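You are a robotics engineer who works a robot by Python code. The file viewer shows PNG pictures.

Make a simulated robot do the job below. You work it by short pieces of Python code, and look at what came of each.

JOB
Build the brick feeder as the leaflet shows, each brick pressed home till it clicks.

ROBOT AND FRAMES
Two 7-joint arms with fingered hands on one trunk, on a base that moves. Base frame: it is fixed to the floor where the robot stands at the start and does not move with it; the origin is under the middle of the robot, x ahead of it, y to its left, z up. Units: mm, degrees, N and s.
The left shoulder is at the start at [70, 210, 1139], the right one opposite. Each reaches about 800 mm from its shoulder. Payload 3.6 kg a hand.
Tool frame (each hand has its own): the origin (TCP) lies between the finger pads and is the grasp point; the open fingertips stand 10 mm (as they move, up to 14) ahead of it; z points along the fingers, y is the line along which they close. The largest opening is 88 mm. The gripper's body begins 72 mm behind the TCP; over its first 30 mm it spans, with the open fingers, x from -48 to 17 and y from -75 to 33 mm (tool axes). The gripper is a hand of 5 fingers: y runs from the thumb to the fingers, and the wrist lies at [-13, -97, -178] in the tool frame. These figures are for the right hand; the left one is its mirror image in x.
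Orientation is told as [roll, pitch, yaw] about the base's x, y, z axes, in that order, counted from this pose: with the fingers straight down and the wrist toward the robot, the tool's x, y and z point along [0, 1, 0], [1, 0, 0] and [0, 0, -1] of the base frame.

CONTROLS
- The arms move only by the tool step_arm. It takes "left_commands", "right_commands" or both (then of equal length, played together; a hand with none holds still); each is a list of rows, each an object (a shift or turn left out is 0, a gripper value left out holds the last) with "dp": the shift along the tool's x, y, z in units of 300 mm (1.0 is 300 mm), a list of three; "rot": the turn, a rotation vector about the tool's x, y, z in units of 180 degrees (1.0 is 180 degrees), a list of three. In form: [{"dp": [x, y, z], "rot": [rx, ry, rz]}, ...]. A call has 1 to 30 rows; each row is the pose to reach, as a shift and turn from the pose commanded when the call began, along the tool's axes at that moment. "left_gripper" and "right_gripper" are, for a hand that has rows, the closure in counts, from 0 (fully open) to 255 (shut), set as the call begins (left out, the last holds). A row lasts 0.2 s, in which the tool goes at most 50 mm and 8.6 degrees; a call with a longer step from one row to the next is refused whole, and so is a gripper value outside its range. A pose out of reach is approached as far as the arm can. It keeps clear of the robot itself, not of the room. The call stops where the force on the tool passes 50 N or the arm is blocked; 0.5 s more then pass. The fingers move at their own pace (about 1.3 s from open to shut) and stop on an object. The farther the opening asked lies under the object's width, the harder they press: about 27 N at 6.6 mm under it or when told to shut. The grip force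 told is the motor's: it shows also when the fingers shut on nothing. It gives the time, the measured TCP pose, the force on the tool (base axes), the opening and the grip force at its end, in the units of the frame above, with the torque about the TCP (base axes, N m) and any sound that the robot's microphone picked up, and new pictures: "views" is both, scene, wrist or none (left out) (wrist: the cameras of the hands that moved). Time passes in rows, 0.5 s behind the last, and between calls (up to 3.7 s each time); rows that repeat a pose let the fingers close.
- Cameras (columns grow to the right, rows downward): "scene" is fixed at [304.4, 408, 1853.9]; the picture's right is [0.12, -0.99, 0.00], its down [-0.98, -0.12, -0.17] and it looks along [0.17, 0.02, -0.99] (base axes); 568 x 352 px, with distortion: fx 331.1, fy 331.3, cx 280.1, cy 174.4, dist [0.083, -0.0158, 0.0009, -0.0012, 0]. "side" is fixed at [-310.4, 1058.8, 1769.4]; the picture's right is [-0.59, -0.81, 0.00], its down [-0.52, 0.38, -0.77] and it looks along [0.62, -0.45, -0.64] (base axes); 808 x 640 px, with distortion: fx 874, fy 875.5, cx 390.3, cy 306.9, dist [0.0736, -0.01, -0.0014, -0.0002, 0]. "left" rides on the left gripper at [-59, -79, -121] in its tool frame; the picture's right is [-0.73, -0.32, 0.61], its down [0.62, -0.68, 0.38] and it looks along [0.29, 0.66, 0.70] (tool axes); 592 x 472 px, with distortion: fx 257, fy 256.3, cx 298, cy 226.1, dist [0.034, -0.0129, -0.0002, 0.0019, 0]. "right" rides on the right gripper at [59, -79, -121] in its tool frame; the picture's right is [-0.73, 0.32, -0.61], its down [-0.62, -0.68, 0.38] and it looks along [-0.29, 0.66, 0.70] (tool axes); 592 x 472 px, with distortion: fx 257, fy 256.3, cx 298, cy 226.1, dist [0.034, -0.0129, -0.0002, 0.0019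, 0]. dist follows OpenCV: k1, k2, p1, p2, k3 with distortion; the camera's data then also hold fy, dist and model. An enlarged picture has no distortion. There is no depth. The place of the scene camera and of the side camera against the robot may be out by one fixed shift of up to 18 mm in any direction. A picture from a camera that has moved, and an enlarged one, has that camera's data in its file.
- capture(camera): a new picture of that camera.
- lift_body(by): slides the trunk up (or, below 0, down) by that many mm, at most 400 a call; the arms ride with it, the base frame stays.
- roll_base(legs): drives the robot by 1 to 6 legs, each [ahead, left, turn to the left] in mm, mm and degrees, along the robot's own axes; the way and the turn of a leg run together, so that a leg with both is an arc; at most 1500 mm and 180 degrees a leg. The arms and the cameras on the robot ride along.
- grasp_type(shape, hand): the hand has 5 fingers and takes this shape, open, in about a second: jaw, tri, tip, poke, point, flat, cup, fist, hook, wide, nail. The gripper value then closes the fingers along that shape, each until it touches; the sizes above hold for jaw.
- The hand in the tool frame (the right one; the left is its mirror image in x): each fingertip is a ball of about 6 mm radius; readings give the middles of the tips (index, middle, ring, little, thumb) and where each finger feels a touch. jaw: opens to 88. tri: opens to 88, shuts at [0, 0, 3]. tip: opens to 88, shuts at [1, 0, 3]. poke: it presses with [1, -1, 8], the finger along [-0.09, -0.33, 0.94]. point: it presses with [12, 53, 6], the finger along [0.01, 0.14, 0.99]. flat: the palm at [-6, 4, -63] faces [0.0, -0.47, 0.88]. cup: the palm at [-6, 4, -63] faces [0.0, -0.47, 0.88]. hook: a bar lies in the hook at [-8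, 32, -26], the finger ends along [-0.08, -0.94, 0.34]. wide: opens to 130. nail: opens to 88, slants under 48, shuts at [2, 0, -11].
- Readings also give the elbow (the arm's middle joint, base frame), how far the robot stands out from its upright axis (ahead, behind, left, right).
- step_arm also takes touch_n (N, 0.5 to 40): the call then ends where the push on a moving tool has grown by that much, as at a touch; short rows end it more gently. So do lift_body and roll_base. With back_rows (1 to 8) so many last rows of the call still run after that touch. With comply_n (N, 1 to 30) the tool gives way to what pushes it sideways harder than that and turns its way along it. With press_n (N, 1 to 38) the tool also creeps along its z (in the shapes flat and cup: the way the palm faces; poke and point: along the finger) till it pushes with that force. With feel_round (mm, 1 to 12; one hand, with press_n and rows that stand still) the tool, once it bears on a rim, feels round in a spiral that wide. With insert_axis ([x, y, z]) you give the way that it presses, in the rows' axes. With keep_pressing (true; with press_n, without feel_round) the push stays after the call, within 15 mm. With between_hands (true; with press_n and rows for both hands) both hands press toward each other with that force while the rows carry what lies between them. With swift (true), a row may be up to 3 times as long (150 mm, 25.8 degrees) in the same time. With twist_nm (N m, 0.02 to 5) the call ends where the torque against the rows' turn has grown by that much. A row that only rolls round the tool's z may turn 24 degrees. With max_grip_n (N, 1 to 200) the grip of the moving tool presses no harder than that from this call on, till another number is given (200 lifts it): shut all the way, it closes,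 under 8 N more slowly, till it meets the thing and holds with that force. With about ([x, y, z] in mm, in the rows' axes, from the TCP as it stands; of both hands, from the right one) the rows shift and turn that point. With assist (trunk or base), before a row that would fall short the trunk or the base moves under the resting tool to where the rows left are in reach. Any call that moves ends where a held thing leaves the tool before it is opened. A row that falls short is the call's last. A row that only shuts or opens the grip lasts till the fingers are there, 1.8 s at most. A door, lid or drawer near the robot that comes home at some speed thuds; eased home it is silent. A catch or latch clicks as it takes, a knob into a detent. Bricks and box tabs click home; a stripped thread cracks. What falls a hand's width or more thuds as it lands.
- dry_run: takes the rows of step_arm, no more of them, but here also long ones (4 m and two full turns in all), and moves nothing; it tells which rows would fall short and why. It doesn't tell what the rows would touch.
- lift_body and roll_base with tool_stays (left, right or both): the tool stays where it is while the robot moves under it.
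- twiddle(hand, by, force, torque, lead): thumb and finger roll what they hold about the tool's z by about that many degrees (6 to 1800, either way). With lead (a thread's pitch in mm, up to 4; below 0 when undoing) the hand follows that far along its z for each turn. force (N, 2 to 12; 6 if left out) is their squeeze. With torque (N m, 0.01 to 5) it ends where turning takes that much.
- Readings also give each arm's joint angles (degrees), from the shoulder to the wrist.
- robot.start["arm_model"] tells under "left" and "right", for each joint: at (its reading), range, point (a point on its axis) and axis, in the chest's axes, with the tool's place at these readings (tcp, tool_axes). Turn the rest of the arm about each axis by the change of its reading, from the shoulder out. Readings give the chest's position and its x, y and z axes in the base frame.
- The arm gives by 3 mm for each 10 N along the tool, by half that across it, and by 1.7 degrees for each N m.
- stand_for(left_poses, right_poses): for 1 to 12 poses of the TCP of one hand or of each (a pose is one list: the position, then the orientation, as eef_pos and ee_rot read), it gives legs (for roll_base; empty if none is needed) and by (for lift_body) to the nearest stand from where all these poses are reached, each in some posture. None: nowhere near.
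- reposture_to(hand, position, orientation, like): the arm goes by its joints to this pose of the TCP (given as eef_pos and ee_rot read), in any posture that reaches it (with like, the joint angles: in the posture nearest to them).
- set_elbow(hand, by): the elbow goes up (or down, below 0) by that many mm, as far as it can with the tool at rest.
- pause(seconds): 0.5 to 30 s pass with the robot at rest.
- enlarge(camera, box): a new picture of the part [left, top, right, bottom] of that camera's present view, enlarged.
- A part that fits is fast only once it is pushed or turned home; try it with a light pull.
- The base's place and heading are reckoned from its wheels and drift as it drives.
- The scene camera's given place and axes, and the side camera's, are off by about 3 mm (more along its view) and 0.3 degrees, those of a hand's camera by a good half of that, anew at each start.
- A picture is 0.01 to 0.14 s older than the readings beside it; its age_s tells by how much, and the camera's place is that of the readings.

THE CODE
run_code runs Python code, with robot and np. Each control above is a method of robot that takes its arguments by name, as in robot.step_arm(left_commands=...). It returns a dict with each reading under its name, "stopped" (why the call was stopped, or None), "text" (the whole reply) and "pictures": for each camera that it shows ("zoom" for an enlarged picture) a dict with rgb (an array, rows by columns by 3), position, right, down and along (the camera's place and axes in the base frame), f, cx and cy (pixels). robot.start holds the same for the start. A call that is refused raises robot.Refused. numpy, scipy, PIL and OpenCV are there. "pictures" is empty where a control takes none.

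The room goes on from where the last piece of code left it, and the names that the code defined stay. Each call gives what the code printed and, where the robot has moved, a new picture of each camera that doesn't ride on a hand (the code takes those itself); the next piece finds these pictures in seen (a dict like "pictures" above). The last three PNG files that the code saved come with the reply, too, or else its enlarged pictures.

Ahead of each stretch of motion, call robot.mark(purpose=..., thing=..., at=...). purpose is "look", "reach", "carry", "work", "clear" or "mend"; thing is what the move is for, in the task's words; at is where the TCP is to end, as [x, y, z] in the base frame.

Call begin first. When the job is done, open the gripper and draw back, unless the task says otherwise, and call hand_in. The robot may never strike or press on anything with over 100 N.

Request:
begin()

```text
The code runs in /workdir/runs/start0.
time: 0.0
left_eef_pos: [311.2, 476.1, 1070.0]
left_ee_rot: [0.0, 0.2, 0.0]
left_wrist_force: [0.2, 0.8, 0.3]
left_moment: [0.01, 0.05, 0.03]
left_finger_gap: 87.6
left_grasp_force: 0.1
left_shape: jaw
left_fingertips: [[-4.1, 48.6, 1.4], [9.4, 49.9, 2.4], [22.5, 50.0, 0.3], [36.5, 48.1, -15.4], [-0.2, -50.1, 0.6]]
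left_joint angles: [58.8, 130.8, -53.5, 124.4, 113.0, -51.2, -0.4]
left_elbow: [-75.8, 458.4, 1251.8]
right_eef_pos: [469.5, 65.4, 1052.5]
right_ee_rot: [-0.2, 0.0, 0.0]
right_wrist_force: [0.5, 0.6, 0.9]
right_moment: [-0.01, -0.03, 0.0]
right_finger_gap: 87.3
right_grasp_force: 0.1
right_shape: jaw
right_fingertips: [[5.4, 49.1, 2.0], [-9.1, 49.7, 3.2], [-23.2, 50.5, 0.0], [-36.4, 47.1, -16.3], [0.4, -49.8, 1.1]]
right_joint angles: [117.7, 10.2, -100.5, 105.3, -102.2, 80.8, -83.1]
right_elbow: [343.9, -235.6, 1274.6]
trunk travel left (down, up): [-675.0, 265.0]
robot x, y, heading: [-0.5, -1.2, 0.3]
stands out: [533.0, 267.0, 547.0, 292.0]
chest position: [2.2, 2.3, 1139.0]
chest axes: [[1.0, 0.0, -0.0016], [0.0, 1.0, -0.0017], [0.0016, 0.0017, 1.0]]
at 0 s; pictures: scene, side
```

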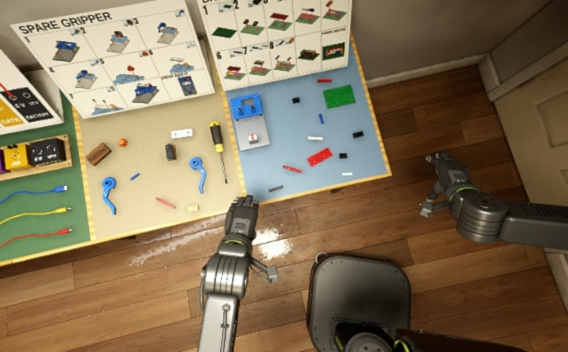

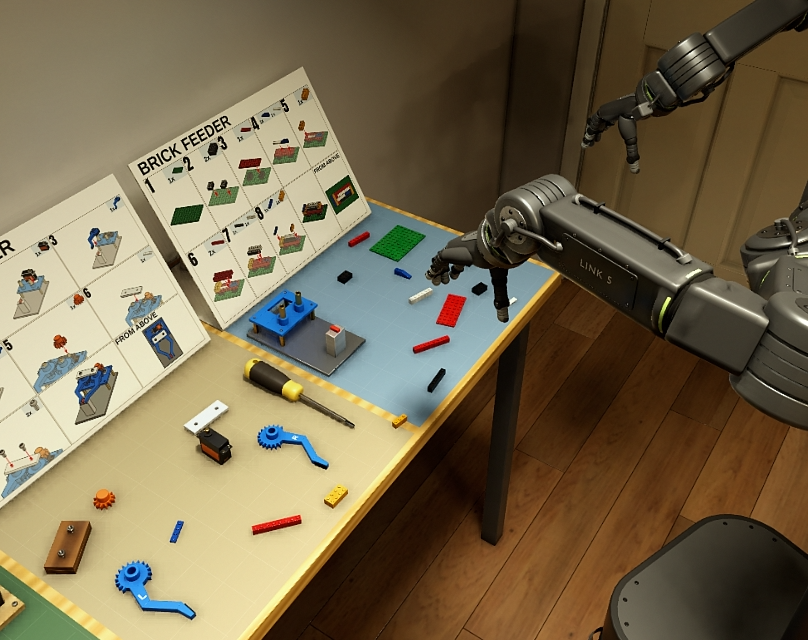

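```python
print(robot.start.keys())
print(robot.start['text'] if 'text' in robot.start else '')
from PIL import Image
import cv2
def save(p,name):
    Image.fromarray(np.asarray(p['rgb']).astype(np.uint8)).save(name)
z=robot.enlarge(camera='side',box=[120,60,380,330])
print(z.keys()); p=z['pictures']['zoom']; print({k:(v if k!='rgb' else v.shape) for k,v in p.items()})
save(p,'a.png')
z=robot.enlarge(camera='scene',box=[195,0,365,100]); save(z['pictures']['zoom'],'b.png')
z=robot.enlarge(camera='scene',box=[220,60,400,210]); save(z['pictures']['zoom'],'c.png')
```

```text
dict_keys(['stopped', 'text', 'time', 'left_eef_pos', 'left_ee_rot', 'left_wrist_force', 'left_moment', 'left_finger_gap', 'left_grasp_force', 'left_shape', 'left_fingertips', 'left_joint angles', 'left_elbow', 'right_eef_pos', 'right_ee_rot', 'right_wrist_force', 'right_moment', 'right_finger_gap', 'right_grasp_force', 'right_shape', 'right_fingertips', 'right_joint angles', 'right_elbow', 'trunk travel left (down, up)', 'robot x, y, heading', 'stands out', 'chest position', 'chest axes', 'pictures', 'arm_model'])
time: 0.0
left_eef_pos: [311.2, 476.1, 1070.0]
left_ee_rot: [0.0, 0.2, 0.0]
left_wrist_force: [0.2, 0.8, 0.3]
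left_moment: [0.01, 0.05, 0.03]
left_finger_gap: 87.6
left_grasp_force: 0.1
left_shape: jaw
left_fingertips: [[-4.1, 48.6, 1.4], [9.4, 49.9, 2.4], [22.5, 50.0, 0.3], [36.5, 48.1, -15.4], [-0.2, -50.1, 0.6]]
left_joint angles: [58.8, 130.8, -53.5, 124.4, 113.0, -51.2, -0.4]
left_elbow: [-75.8, 458.4, 1251.8]
right_eef_pos: [469.5, 65.4, 1052.5]
right_ee_rot: [-0.2, 0.0, 0.0]
right_wrist_force: [0.5, 0.6, 0.9]
right_moment: [-0.01, -0.03, 0.0]
right_finger_gap: 87.3
right_grasp_force: 0.1
right_shape: jaw
right_fingertips: [[5.4, 49.1, 2.0], [-9.1, 49.7, 3.2], [-23.2, 50.5, 0.0], [-36.4, 47.1, -16.3], [0.4, -49.8, 1.1]]
right_joint angles: [117.7, 10.2, -100.5, 105.3, -102.2, 80.8, -83.1]
right_elbow: [343.9, -235.6, 1274.6]
trunk travel left (down, up): [-675.0, 265.0]
robot x, y, heading: [-0.5, -1.2, 0.3]
stands out: [533.0, 267.0, 547.0, 292.0]
chest position: [2.2, 2.3, 1139.0]
chest axes: [[1.0, 0.0, -0.0016], [0.0, 1.0, -0.0017], [0.0016, 0.0017, 1.0]]
dict_keys(['stopped', 'text', '2.39 times; it has an f, cx and cy of its own', 'pictures'])
{'position': array([-310.4, 1058.8, 1769.4]), 'right': array([-0.5874, -0.8093,  0.    ]), 'down': array([-0.521 ,  0.3781, -0.7652]), 'along': array([ 0.6193, -0.4495, -0.6438]), 'f': 2092.1, 'cx': 737.4, 'cy': 585.9, 'age_s': 0.04, 'rgb': (641, 808, 3)}
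at 0 s; pictures: a.png, b.png, c.png
```

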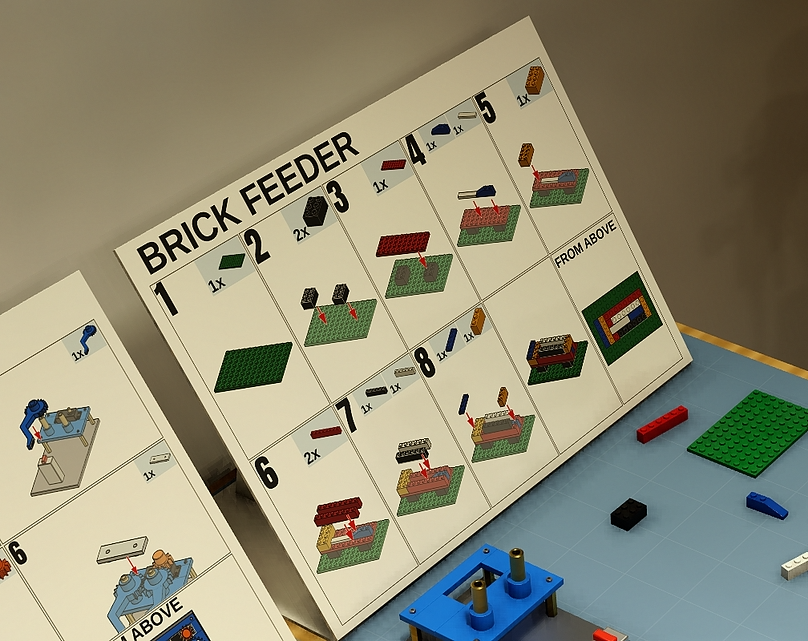

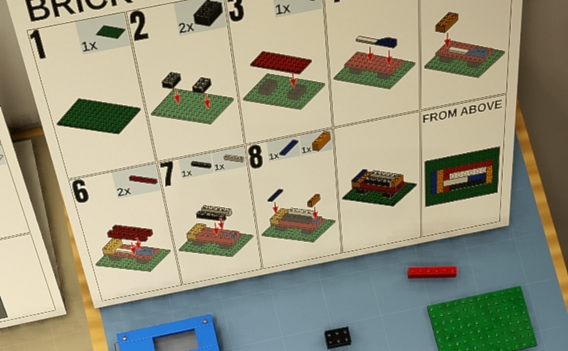

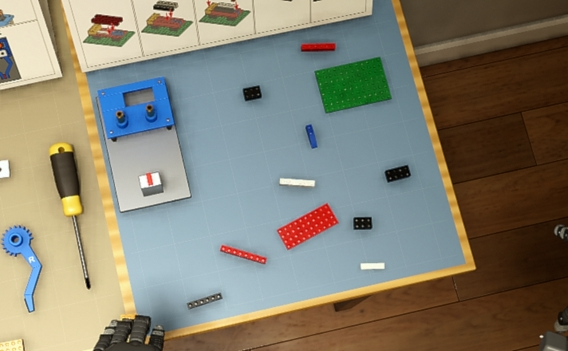

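```python
def zoom(cam,box,name=None):
    z=robot.enlarge(camera=cam,box=box); p=z['pictures']['zoom']
    if name: save(p,name)
    return p
def zc(cam,cx,cy,name=None,k=6):
    W,H={'scene':(568,352),'side':(808,640)}.get(cam,(592,472))
    w=W/k;h=H/k
    x0=int(round(min(max(cx-w/2,0),W-w)));y0=int(round(min(max(cy-h/2,0),H-h)))
    return zoom(cam,[x0,y0,int(x0+w),int(y0+h)],name)
zc('side',205,190,'a.png');zc('side',280,135,'b.png');zc('side',258,258,'c.png')
```

```text
at 0 s; pictures: a.png, b.png, c.png
```

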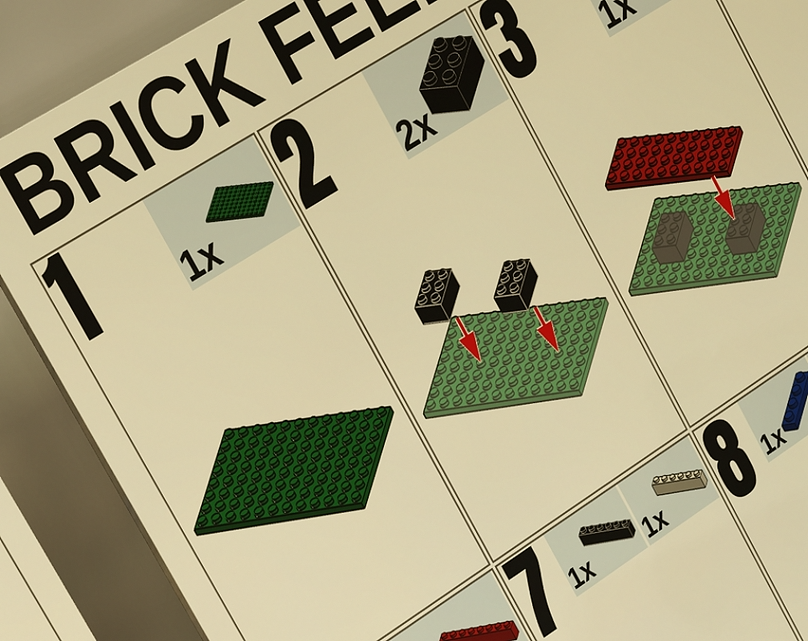

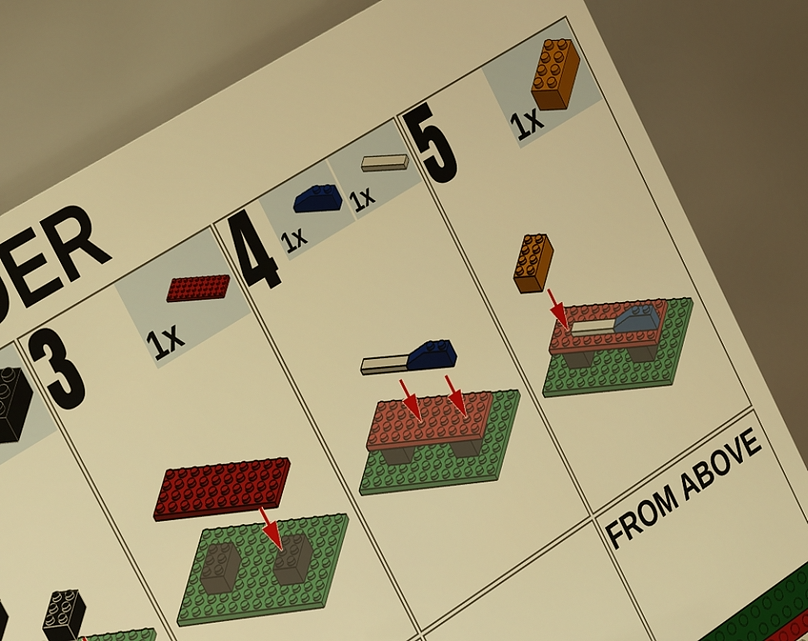

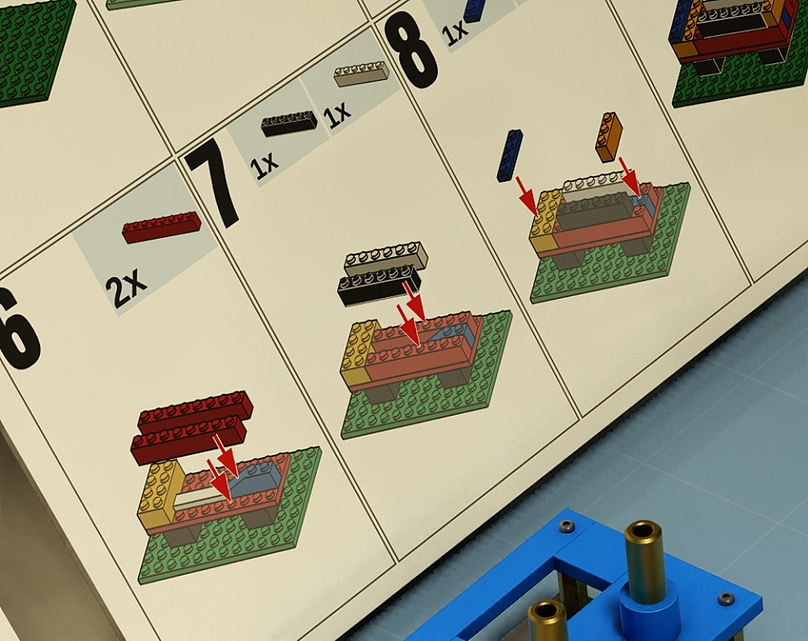

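```python
zc('side',320,200,'a.png');zc('scene',310,50,'b.png');zc('scene',245,25,'c.png')
```

```text
at 0 s; pictures: a.png, b.png, c.png
```

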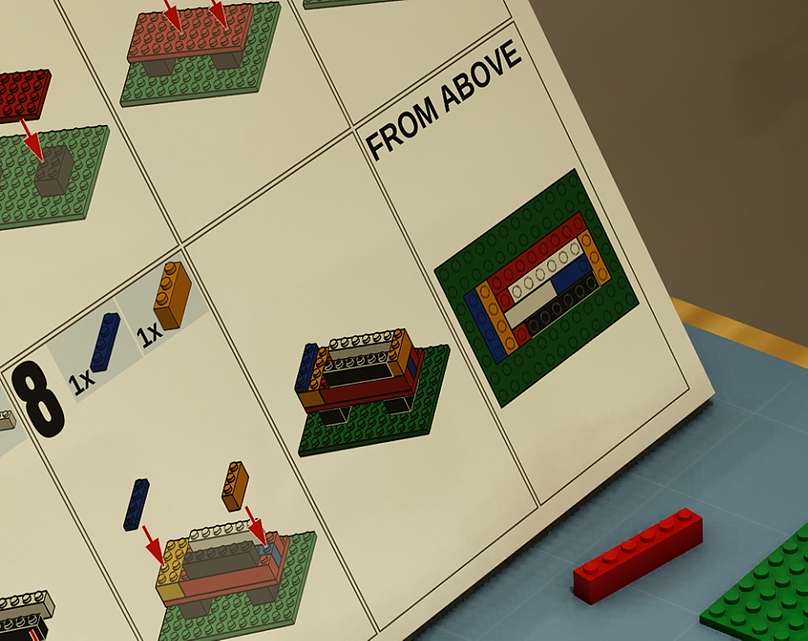

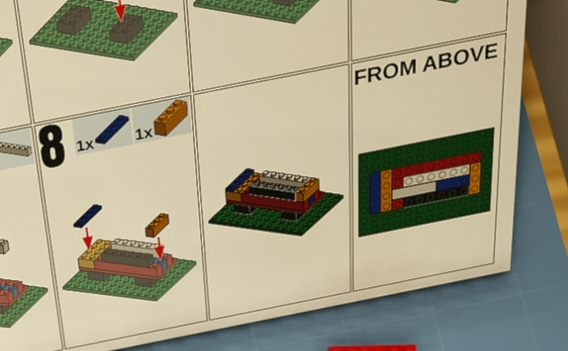

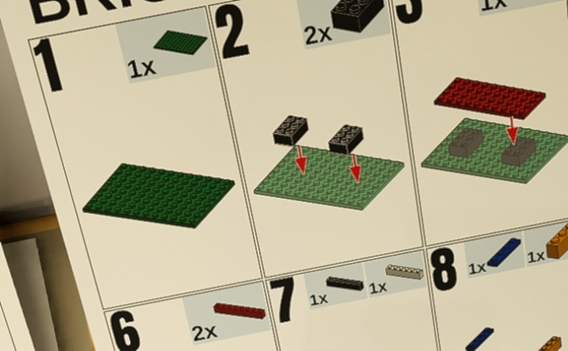

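```python
zc('side',390,260,'a.png');zc('side',460,330,'b.png');zc('side',390,410,'c.png')
```

```text
at 0 s; pictures: a.png, b.png, c.png
```

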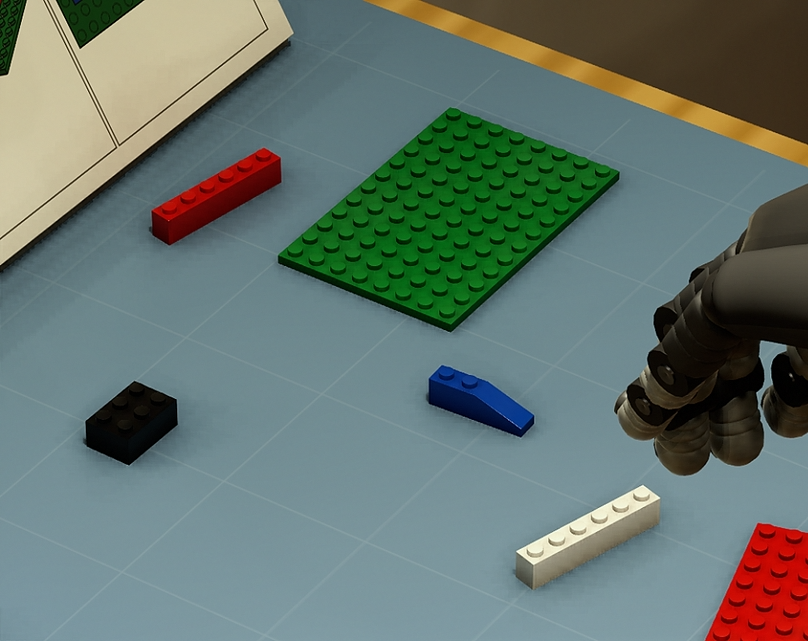

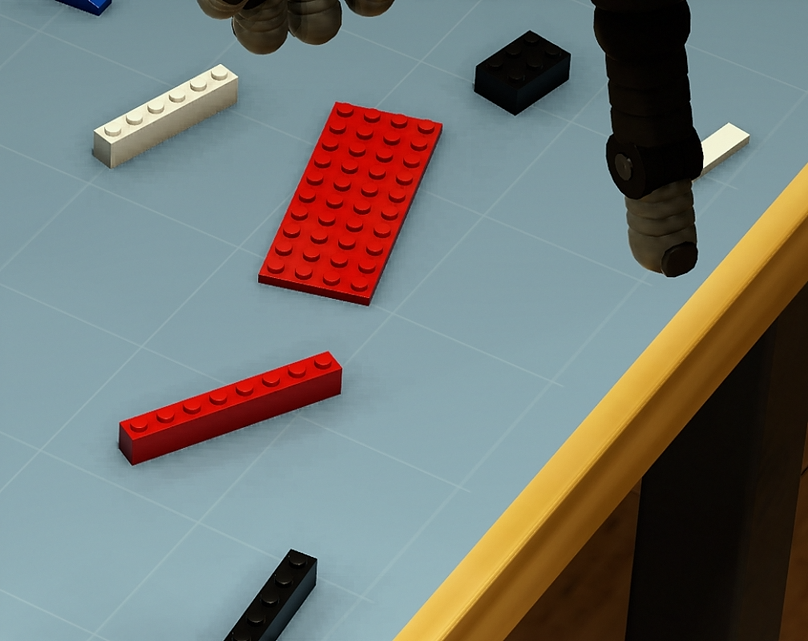

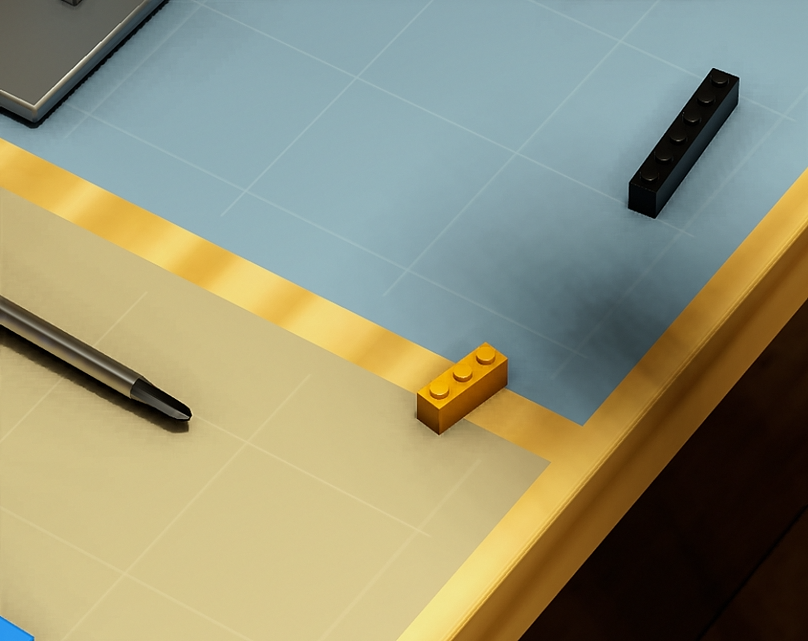

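```python
zc('side',300,510,'a.png');zc('side',190,520,'b.png');zoom('scene',[0,90,250,260],'c.png')
```

```text
at 0 s; pictures: a.png, b.png, c.png
```

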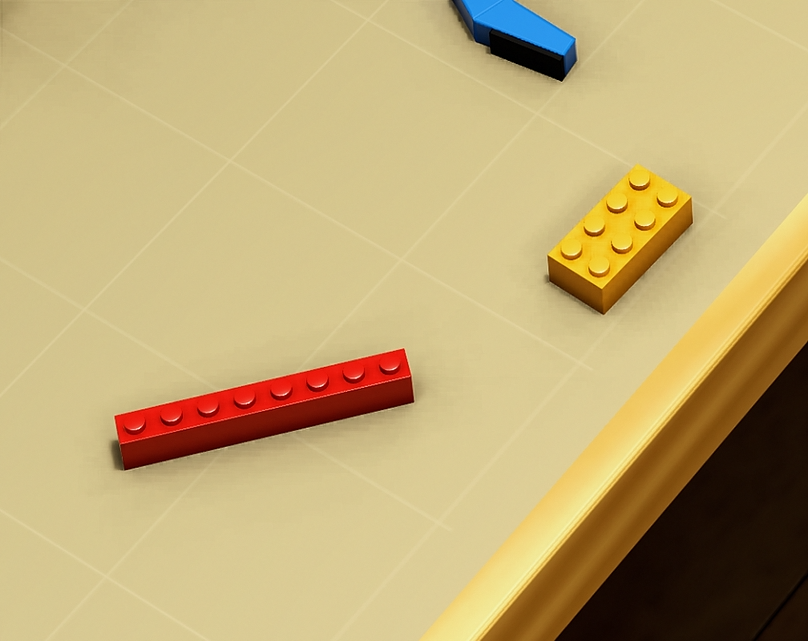

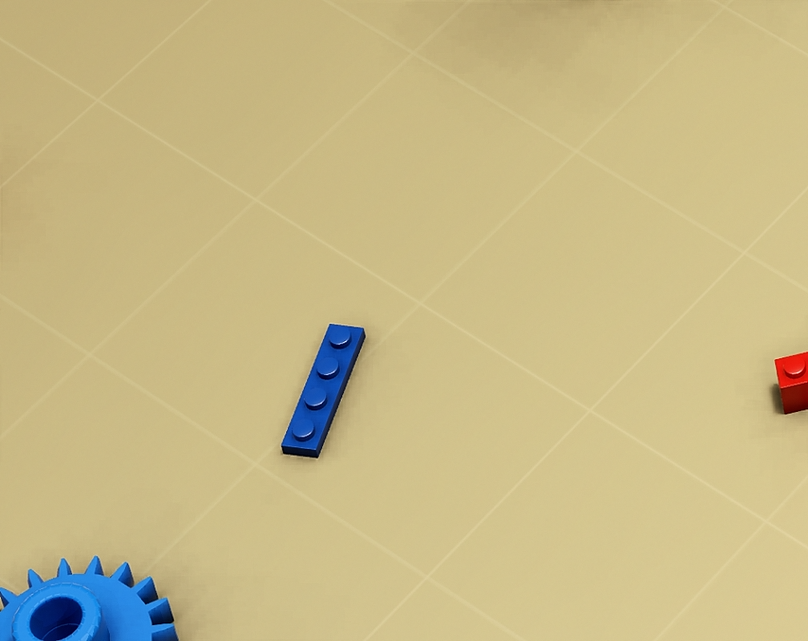

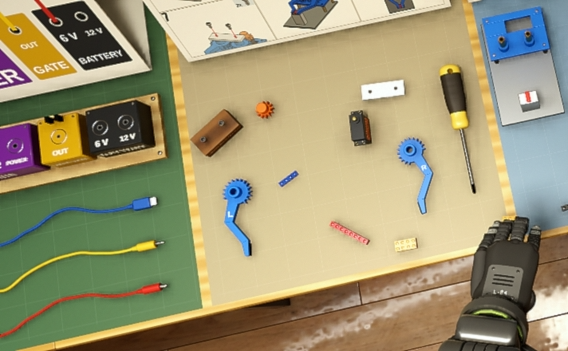

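```python
def ray(p,u,v):
    d=np.array(p['along'])+(u-p['cx'])/p['f']*np.array(p['right'])+(v-p['cy'])/p['f']*np.array(p['down'])
    return d/np.linalg.norm(d)
def proj(p,X):
    X=np.atleast_2d(X)-np.array(p['position'])
    z=X@np.array(p['along'])
    return np.stack([p['cx']+p['f']*(X@np.array(p['right']))/z,p['cy']+p['f']*(X@np.array(p['down']))/z],-1)
def onz(p,u,v,z):
    d=ray(p,u,v);o=np.array(p['position']);return o+d*(z-o[2])/d[2]
def tri(obs):
    A=np.zeros((3,3));b=np.zeros(3)
    for p,u,v in obs:
        d=ray(p,u,v);M=np.eye(3)-np.outer(d,d);A+=M;b+=M@np.array(p['position'])
    X=np.linalg.solve(A,b)
    return X,[np.linalg.norm(np.cross(X-np.array(p['position']),ray(p,u,v))) for p,u,v in obs]
pL=zoom('side',[120,60,380,330])
# leaflet inner frame corners in pL
src=np.float32([[150,286],[540,58],[682,357],[334,623]])
H=cv2.getPerspectiveTransform(src,np.float32([[0,0],[2500,0],[2500,1500],[0,1500]]))
def K(p): return np.array([[p['f'],0,p['cx']],[0,p['f'],p['cy']],[0,0,1]])
def Rm(p): return np.array([p['right'],p['down'],p['along']])
acc=np.zeros((1600,2600,3));wt=np.zeros((1600,2600,1))
T=np.array([[1,0,50],[0,1,50],[0,0,1.]])
for cx,cy in [(185,190),(230,160),(290,125),(225,270),(275,235),(335,195),(320,130),(200,230)]:
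    p=zc('side',cx,cy)
    Hh=T@H@K(pL)@Rm(pL)@Rm(p).T@np.linalg.inv(K(p))
    im=cv2.warpPerspective(p['rgb'].astype(np.float32),Hh,(2600,1600),flags=cv2.INTER_CUBIC)
    m=np.zeros(p['rgb'].shape[:2],np.float32);m[5:-5,5:-5]=1
    m=cv2.warpPerspective(m,Hh,(2600,1600))[...,None]
    acc+=im*m;wt+=m
leaf=np.clip(acc/np.maximum(wt,1e-3),0,255).astype(np.uint8)
Image.fromarray(leaf).resize((1300,800)).save('a.png')
Image.fromarray(leaf[900:1500,2020:2580]).resize((1120,1200),Image.LANCZOS).save('b.png')
Image.fromarray(leaf[250:750,540:1560]).resize((1632,800),Image.LANCZOS).save('c.png')
```

```text
at 0 s; pictures: a.png, b.png, c.png
```

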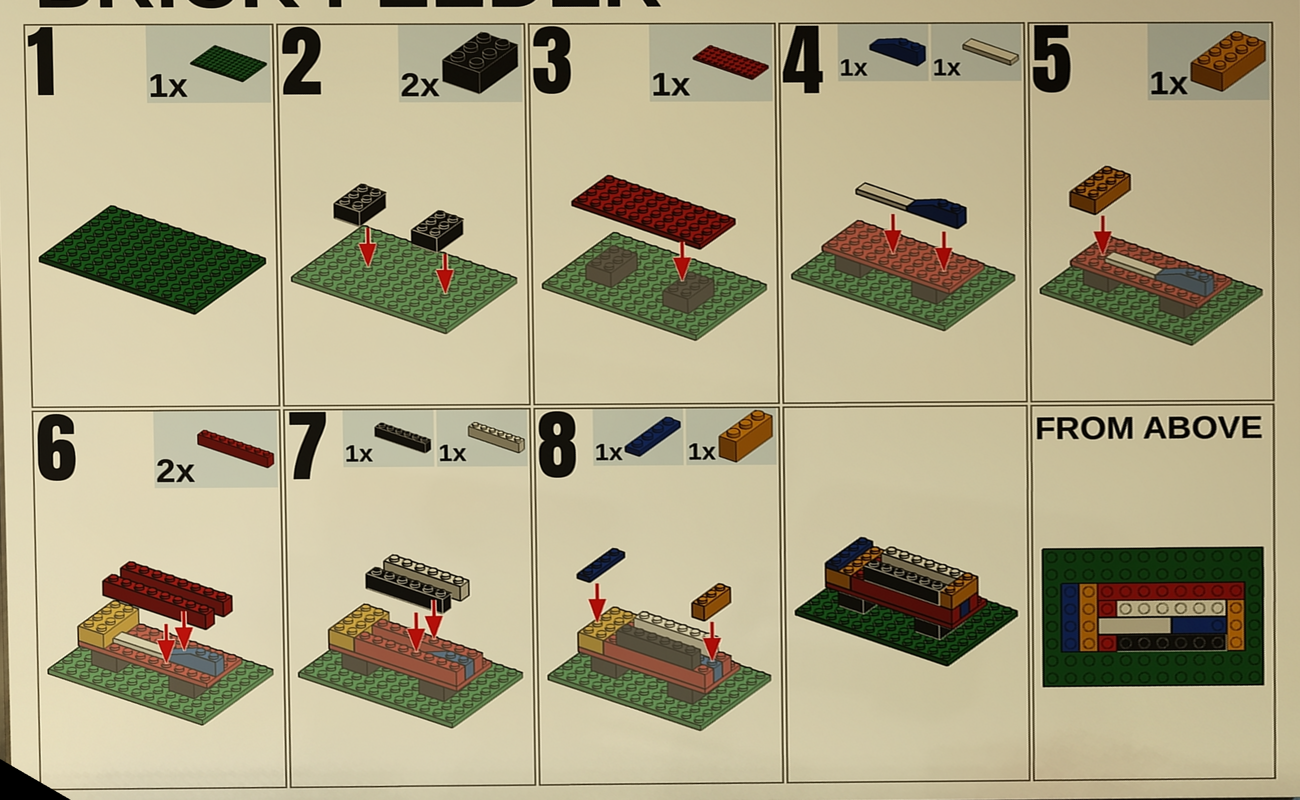

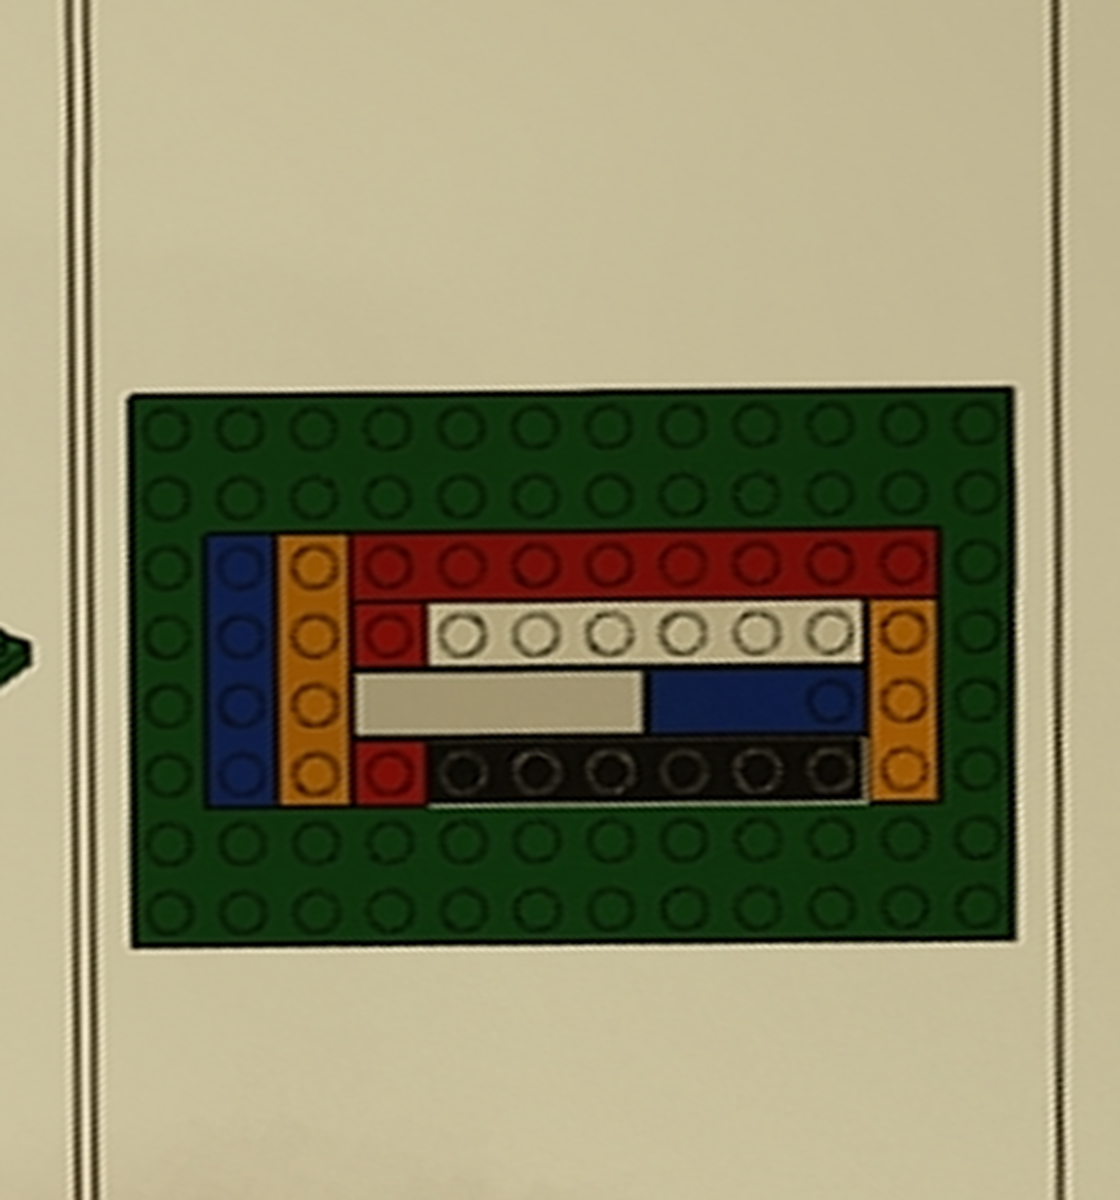

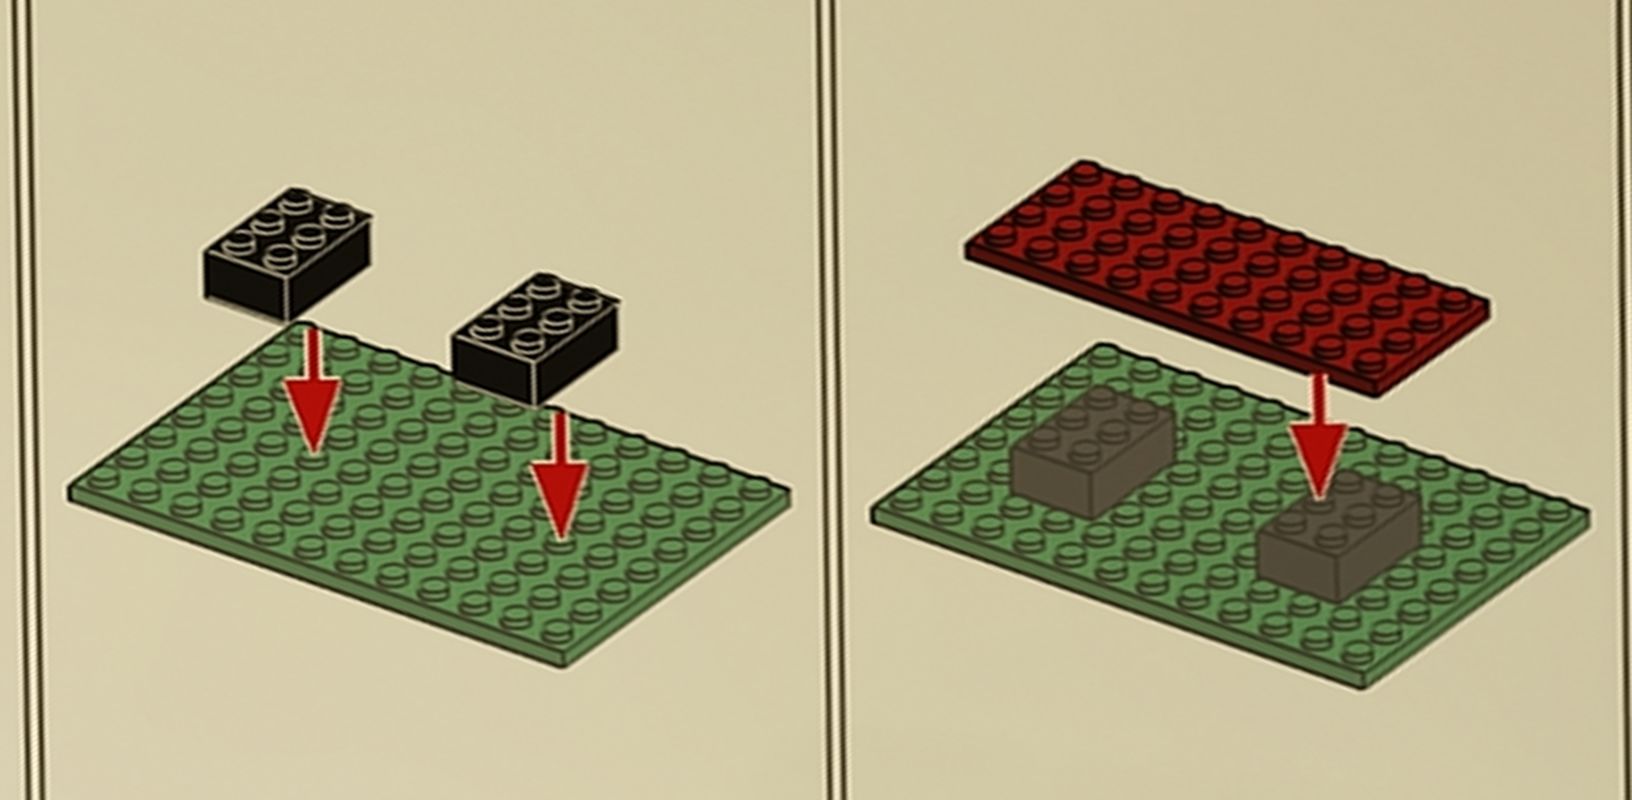

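```python
Image.fromarray(leaf[300:720,1560:2560]).resize((1800,756),Image.LANCZOS).save('a.png')
Image.fromarray(leaf[1070:1490,70:1070]).resize((1800,756),Image.LANCZOS).save('b.png')
Image.fromarray(leaf[1040:1490,1070:2070]).resize((1800,810),Image.LANCZOS).save('c.png')
```

```text
at 0 s; pictures: a.png, b.png, c.png
```

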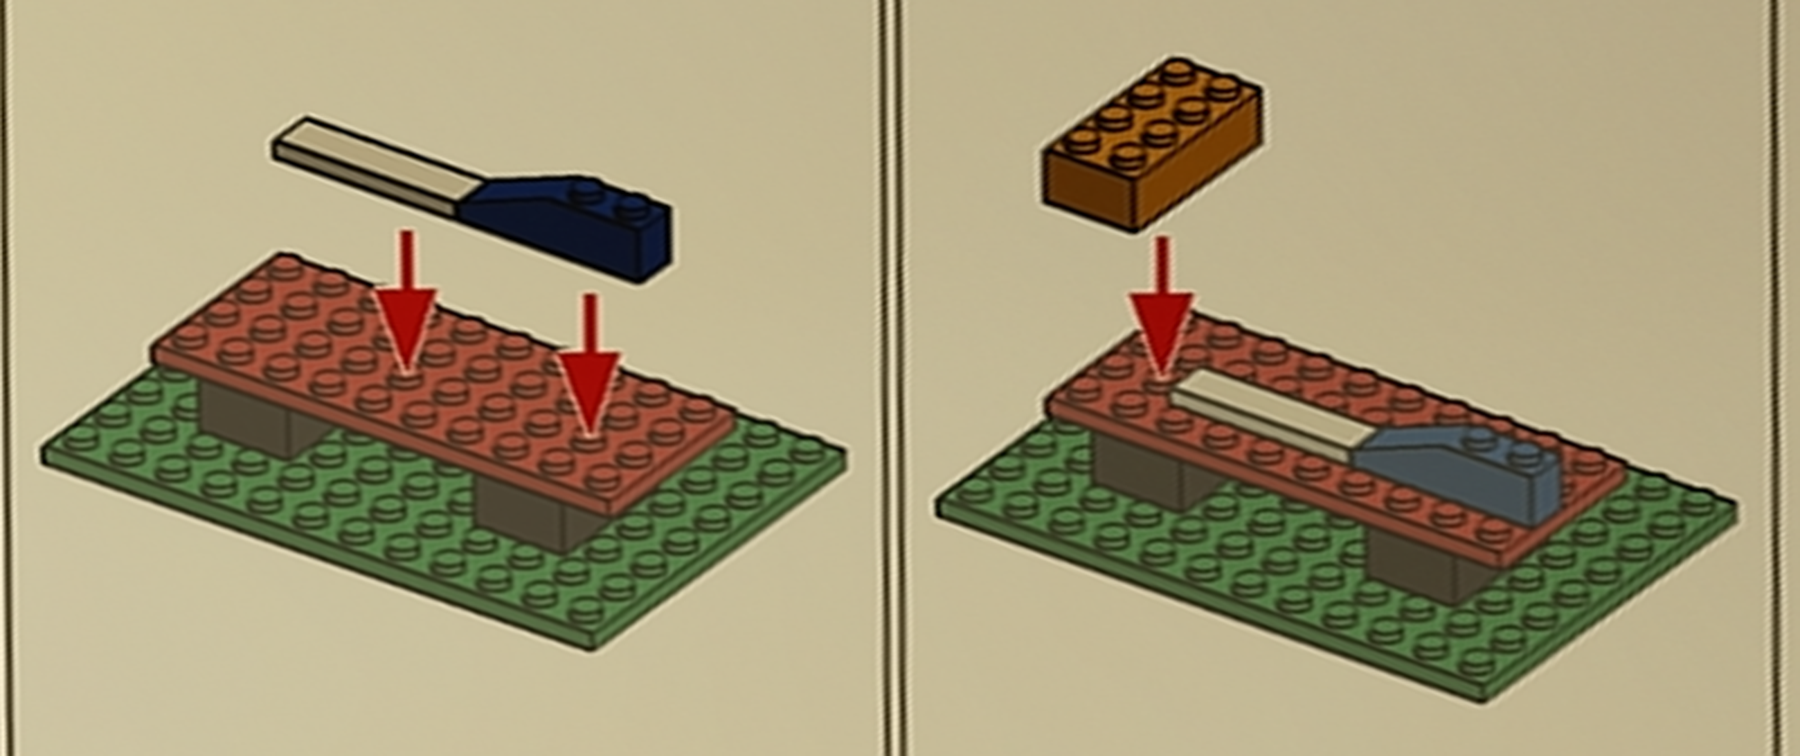

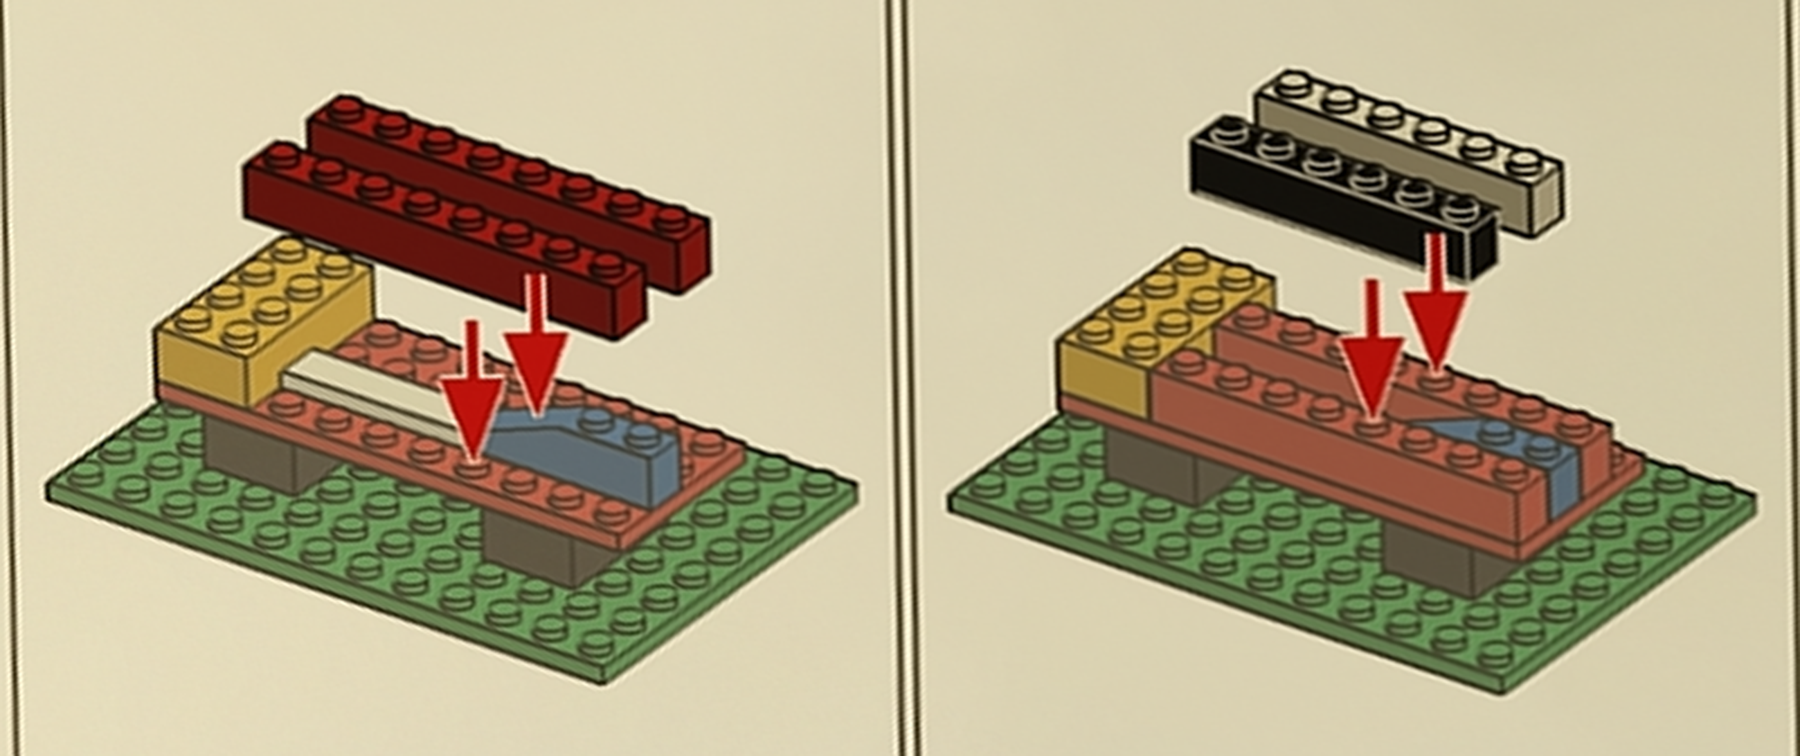

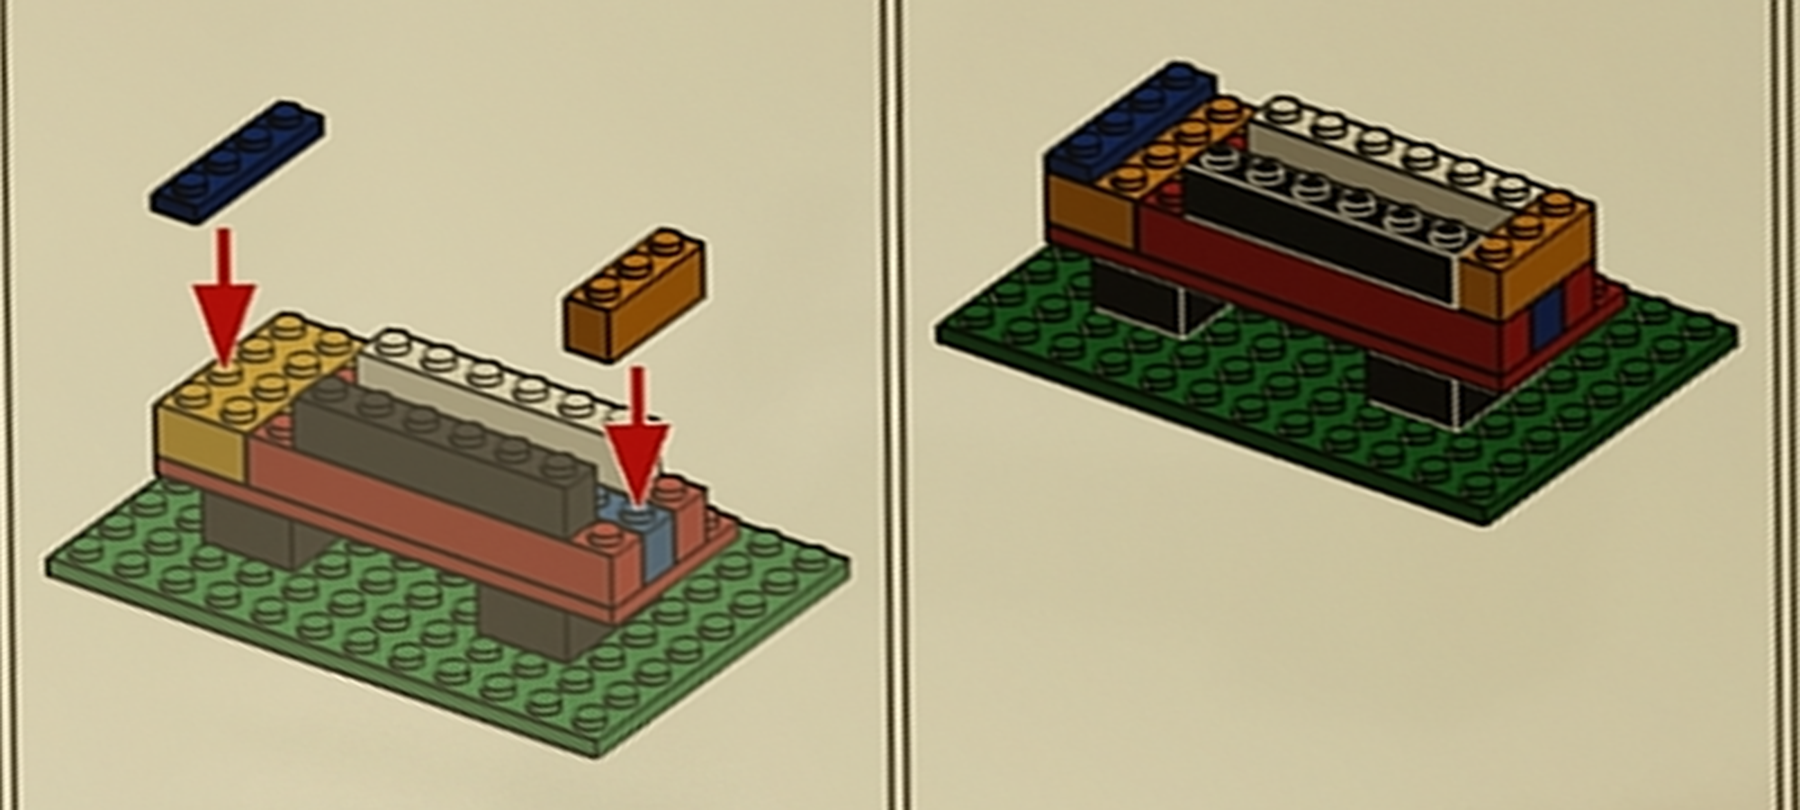

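```python
ps=zc('scene',335,100,'a.png'); pd=zc('side',390,260,'b.png')
ps2=zc('scene',320,160,'c.png')
print(robot.start['arm_model'])
```

```text
{'left': {'at': [58.84, 130.82, -53.51, 124.45, 113.03, -51.18, -0.38], 'range': [[-66.0, 170.0], [-23.0, 147.0], [-147.0, 147.0], [2.0, 144.0], [-164.0, 164.0], [-81.0, 81.0], [-172.0, 172.0]], 'point': [[68.2, 140.4, 0.5], [68.2, 208.4, 0.6], [16.7, 278.0, 31.8], [-79.4, 455.6, 110.2], [13.9, 482.9, 118.8], [211.8, 484.0, 112.9], [245.0, 484.1, 69.0]], 'axis': [[0.0, -1.0, -0.0017], [0.5161, -0.0014, 0.8565], [0.5599, -0.7562, -0.3387], [-0.0295, 0.3903, -0.9202], [-0.9995, -0.0054, 0.0298], [0.0054, -1.0, 0.0008], [-0.6035, -0.0026, 0.7974]], 'slides': [False, False, False, False, False, False, False], 'tcp': [309.1, 472.0, -64.8], 'tool_axes': [[0.0, 1.0, 0.0033], [1.0, 0.0, 0.0021], [0.0021, 0.0033, -1.0]]}, 'right': {'at': [117.73, 10.19, -100.53, 105.28, -102.19, 80.8, -83.06], 'range': [[-66.0, 170.0], [-23.0, 147.0], [-147.0, 147.0], [2.0, 144.0], [-164.0, 164.0], [-81.0, 81.0], [-172.0, 172.0]], 'point': [[68.2, -144.3, 0.0], [68.2, -212.2, -0.1], [148.3, -228.6, 42.1], [342.2, -238.5, 138.4], [368.6, -144.7, 132.3], [368.8, 49.4, 93.3], [402.0, 49.5, 49.5]], 'axis': [[0.0, -1.0, -0.0017], [0.4667, 0.0015, -0.8844], [0.8705, -0.1777, 0.459], [-0.4302, 0.1783, 0.8849], [0.0012, 0.9804, -0.197], [-0.7915, -0.1195, -0.5993], [0.6035, 0.002, -0.7974]], 'slides': [False, False, False, False, False, False, False], 'tcp': [466.1, 62.5, -84.3], 'tool_axes': [[-0.0001, 1.0, 0.0025], [1.0, 0.0001, 0.0021], [0.0021, 0.0025, -1.0]]}}
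at 0 s; pictures: a.png, b.png, c.png
```

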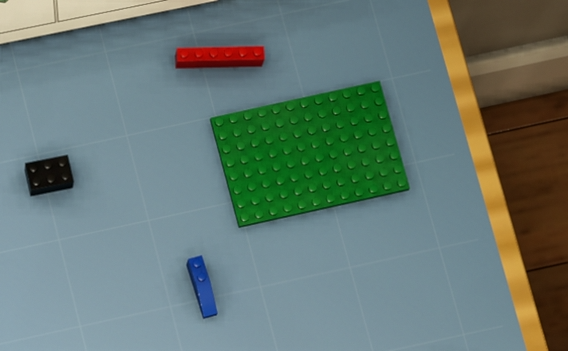

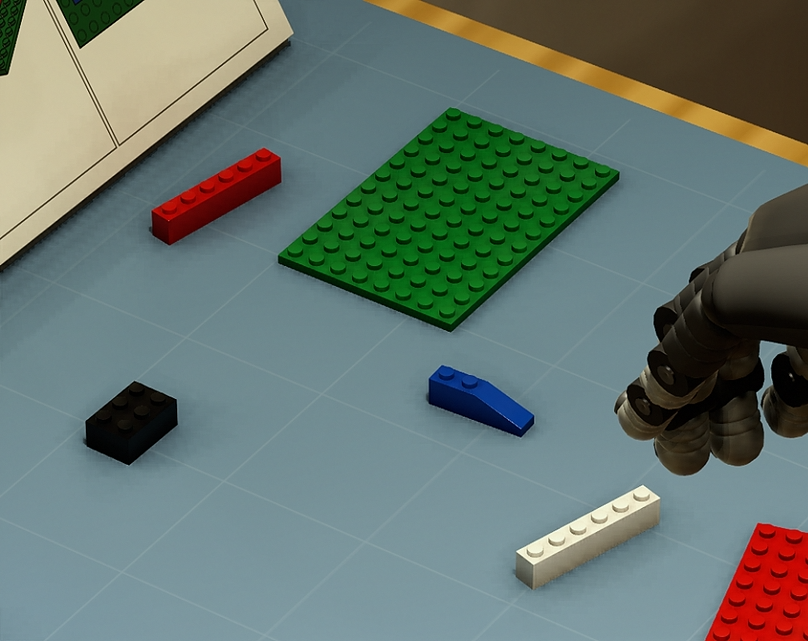

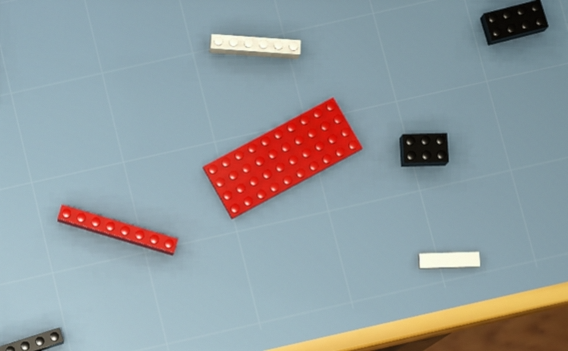

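```python
np.set_printoptions(precision=2,suppress=True,linewidth=150)
C=[]
for a,b in [((210,117),(278,256)),((380,81),(453,108)),((409,187),(619,171)),((239,225),(451,323))]:
    X,e=tri([(ps,*a),(pd,*b)]);print(X,e);C.append(X)
for k in range(4): print(np.linalg.norm(C[k]-C[(k+1)%4]))
```

```text
[781.58 320.66 803.03] [np.float64(4.816186372306185), np.float64(4.816186372305958)]
[814.42 229.32 802.7 ] [np.float64(4.789212990055509), np.float64(4.789212990055369)]
[754.5  208.3  803.42] [np.float64(4.647300907669949), np.float64(4.647300907669838)]
[720.91 298.78 804.2 ] [np.float64(4.637678971415055), np.float64(4.63767897141528)]
97.06870075778488
63.498860584682774
96.51239621640036
64.51325318684663
at 0 s; pictures: none, as the robot has not moved
```

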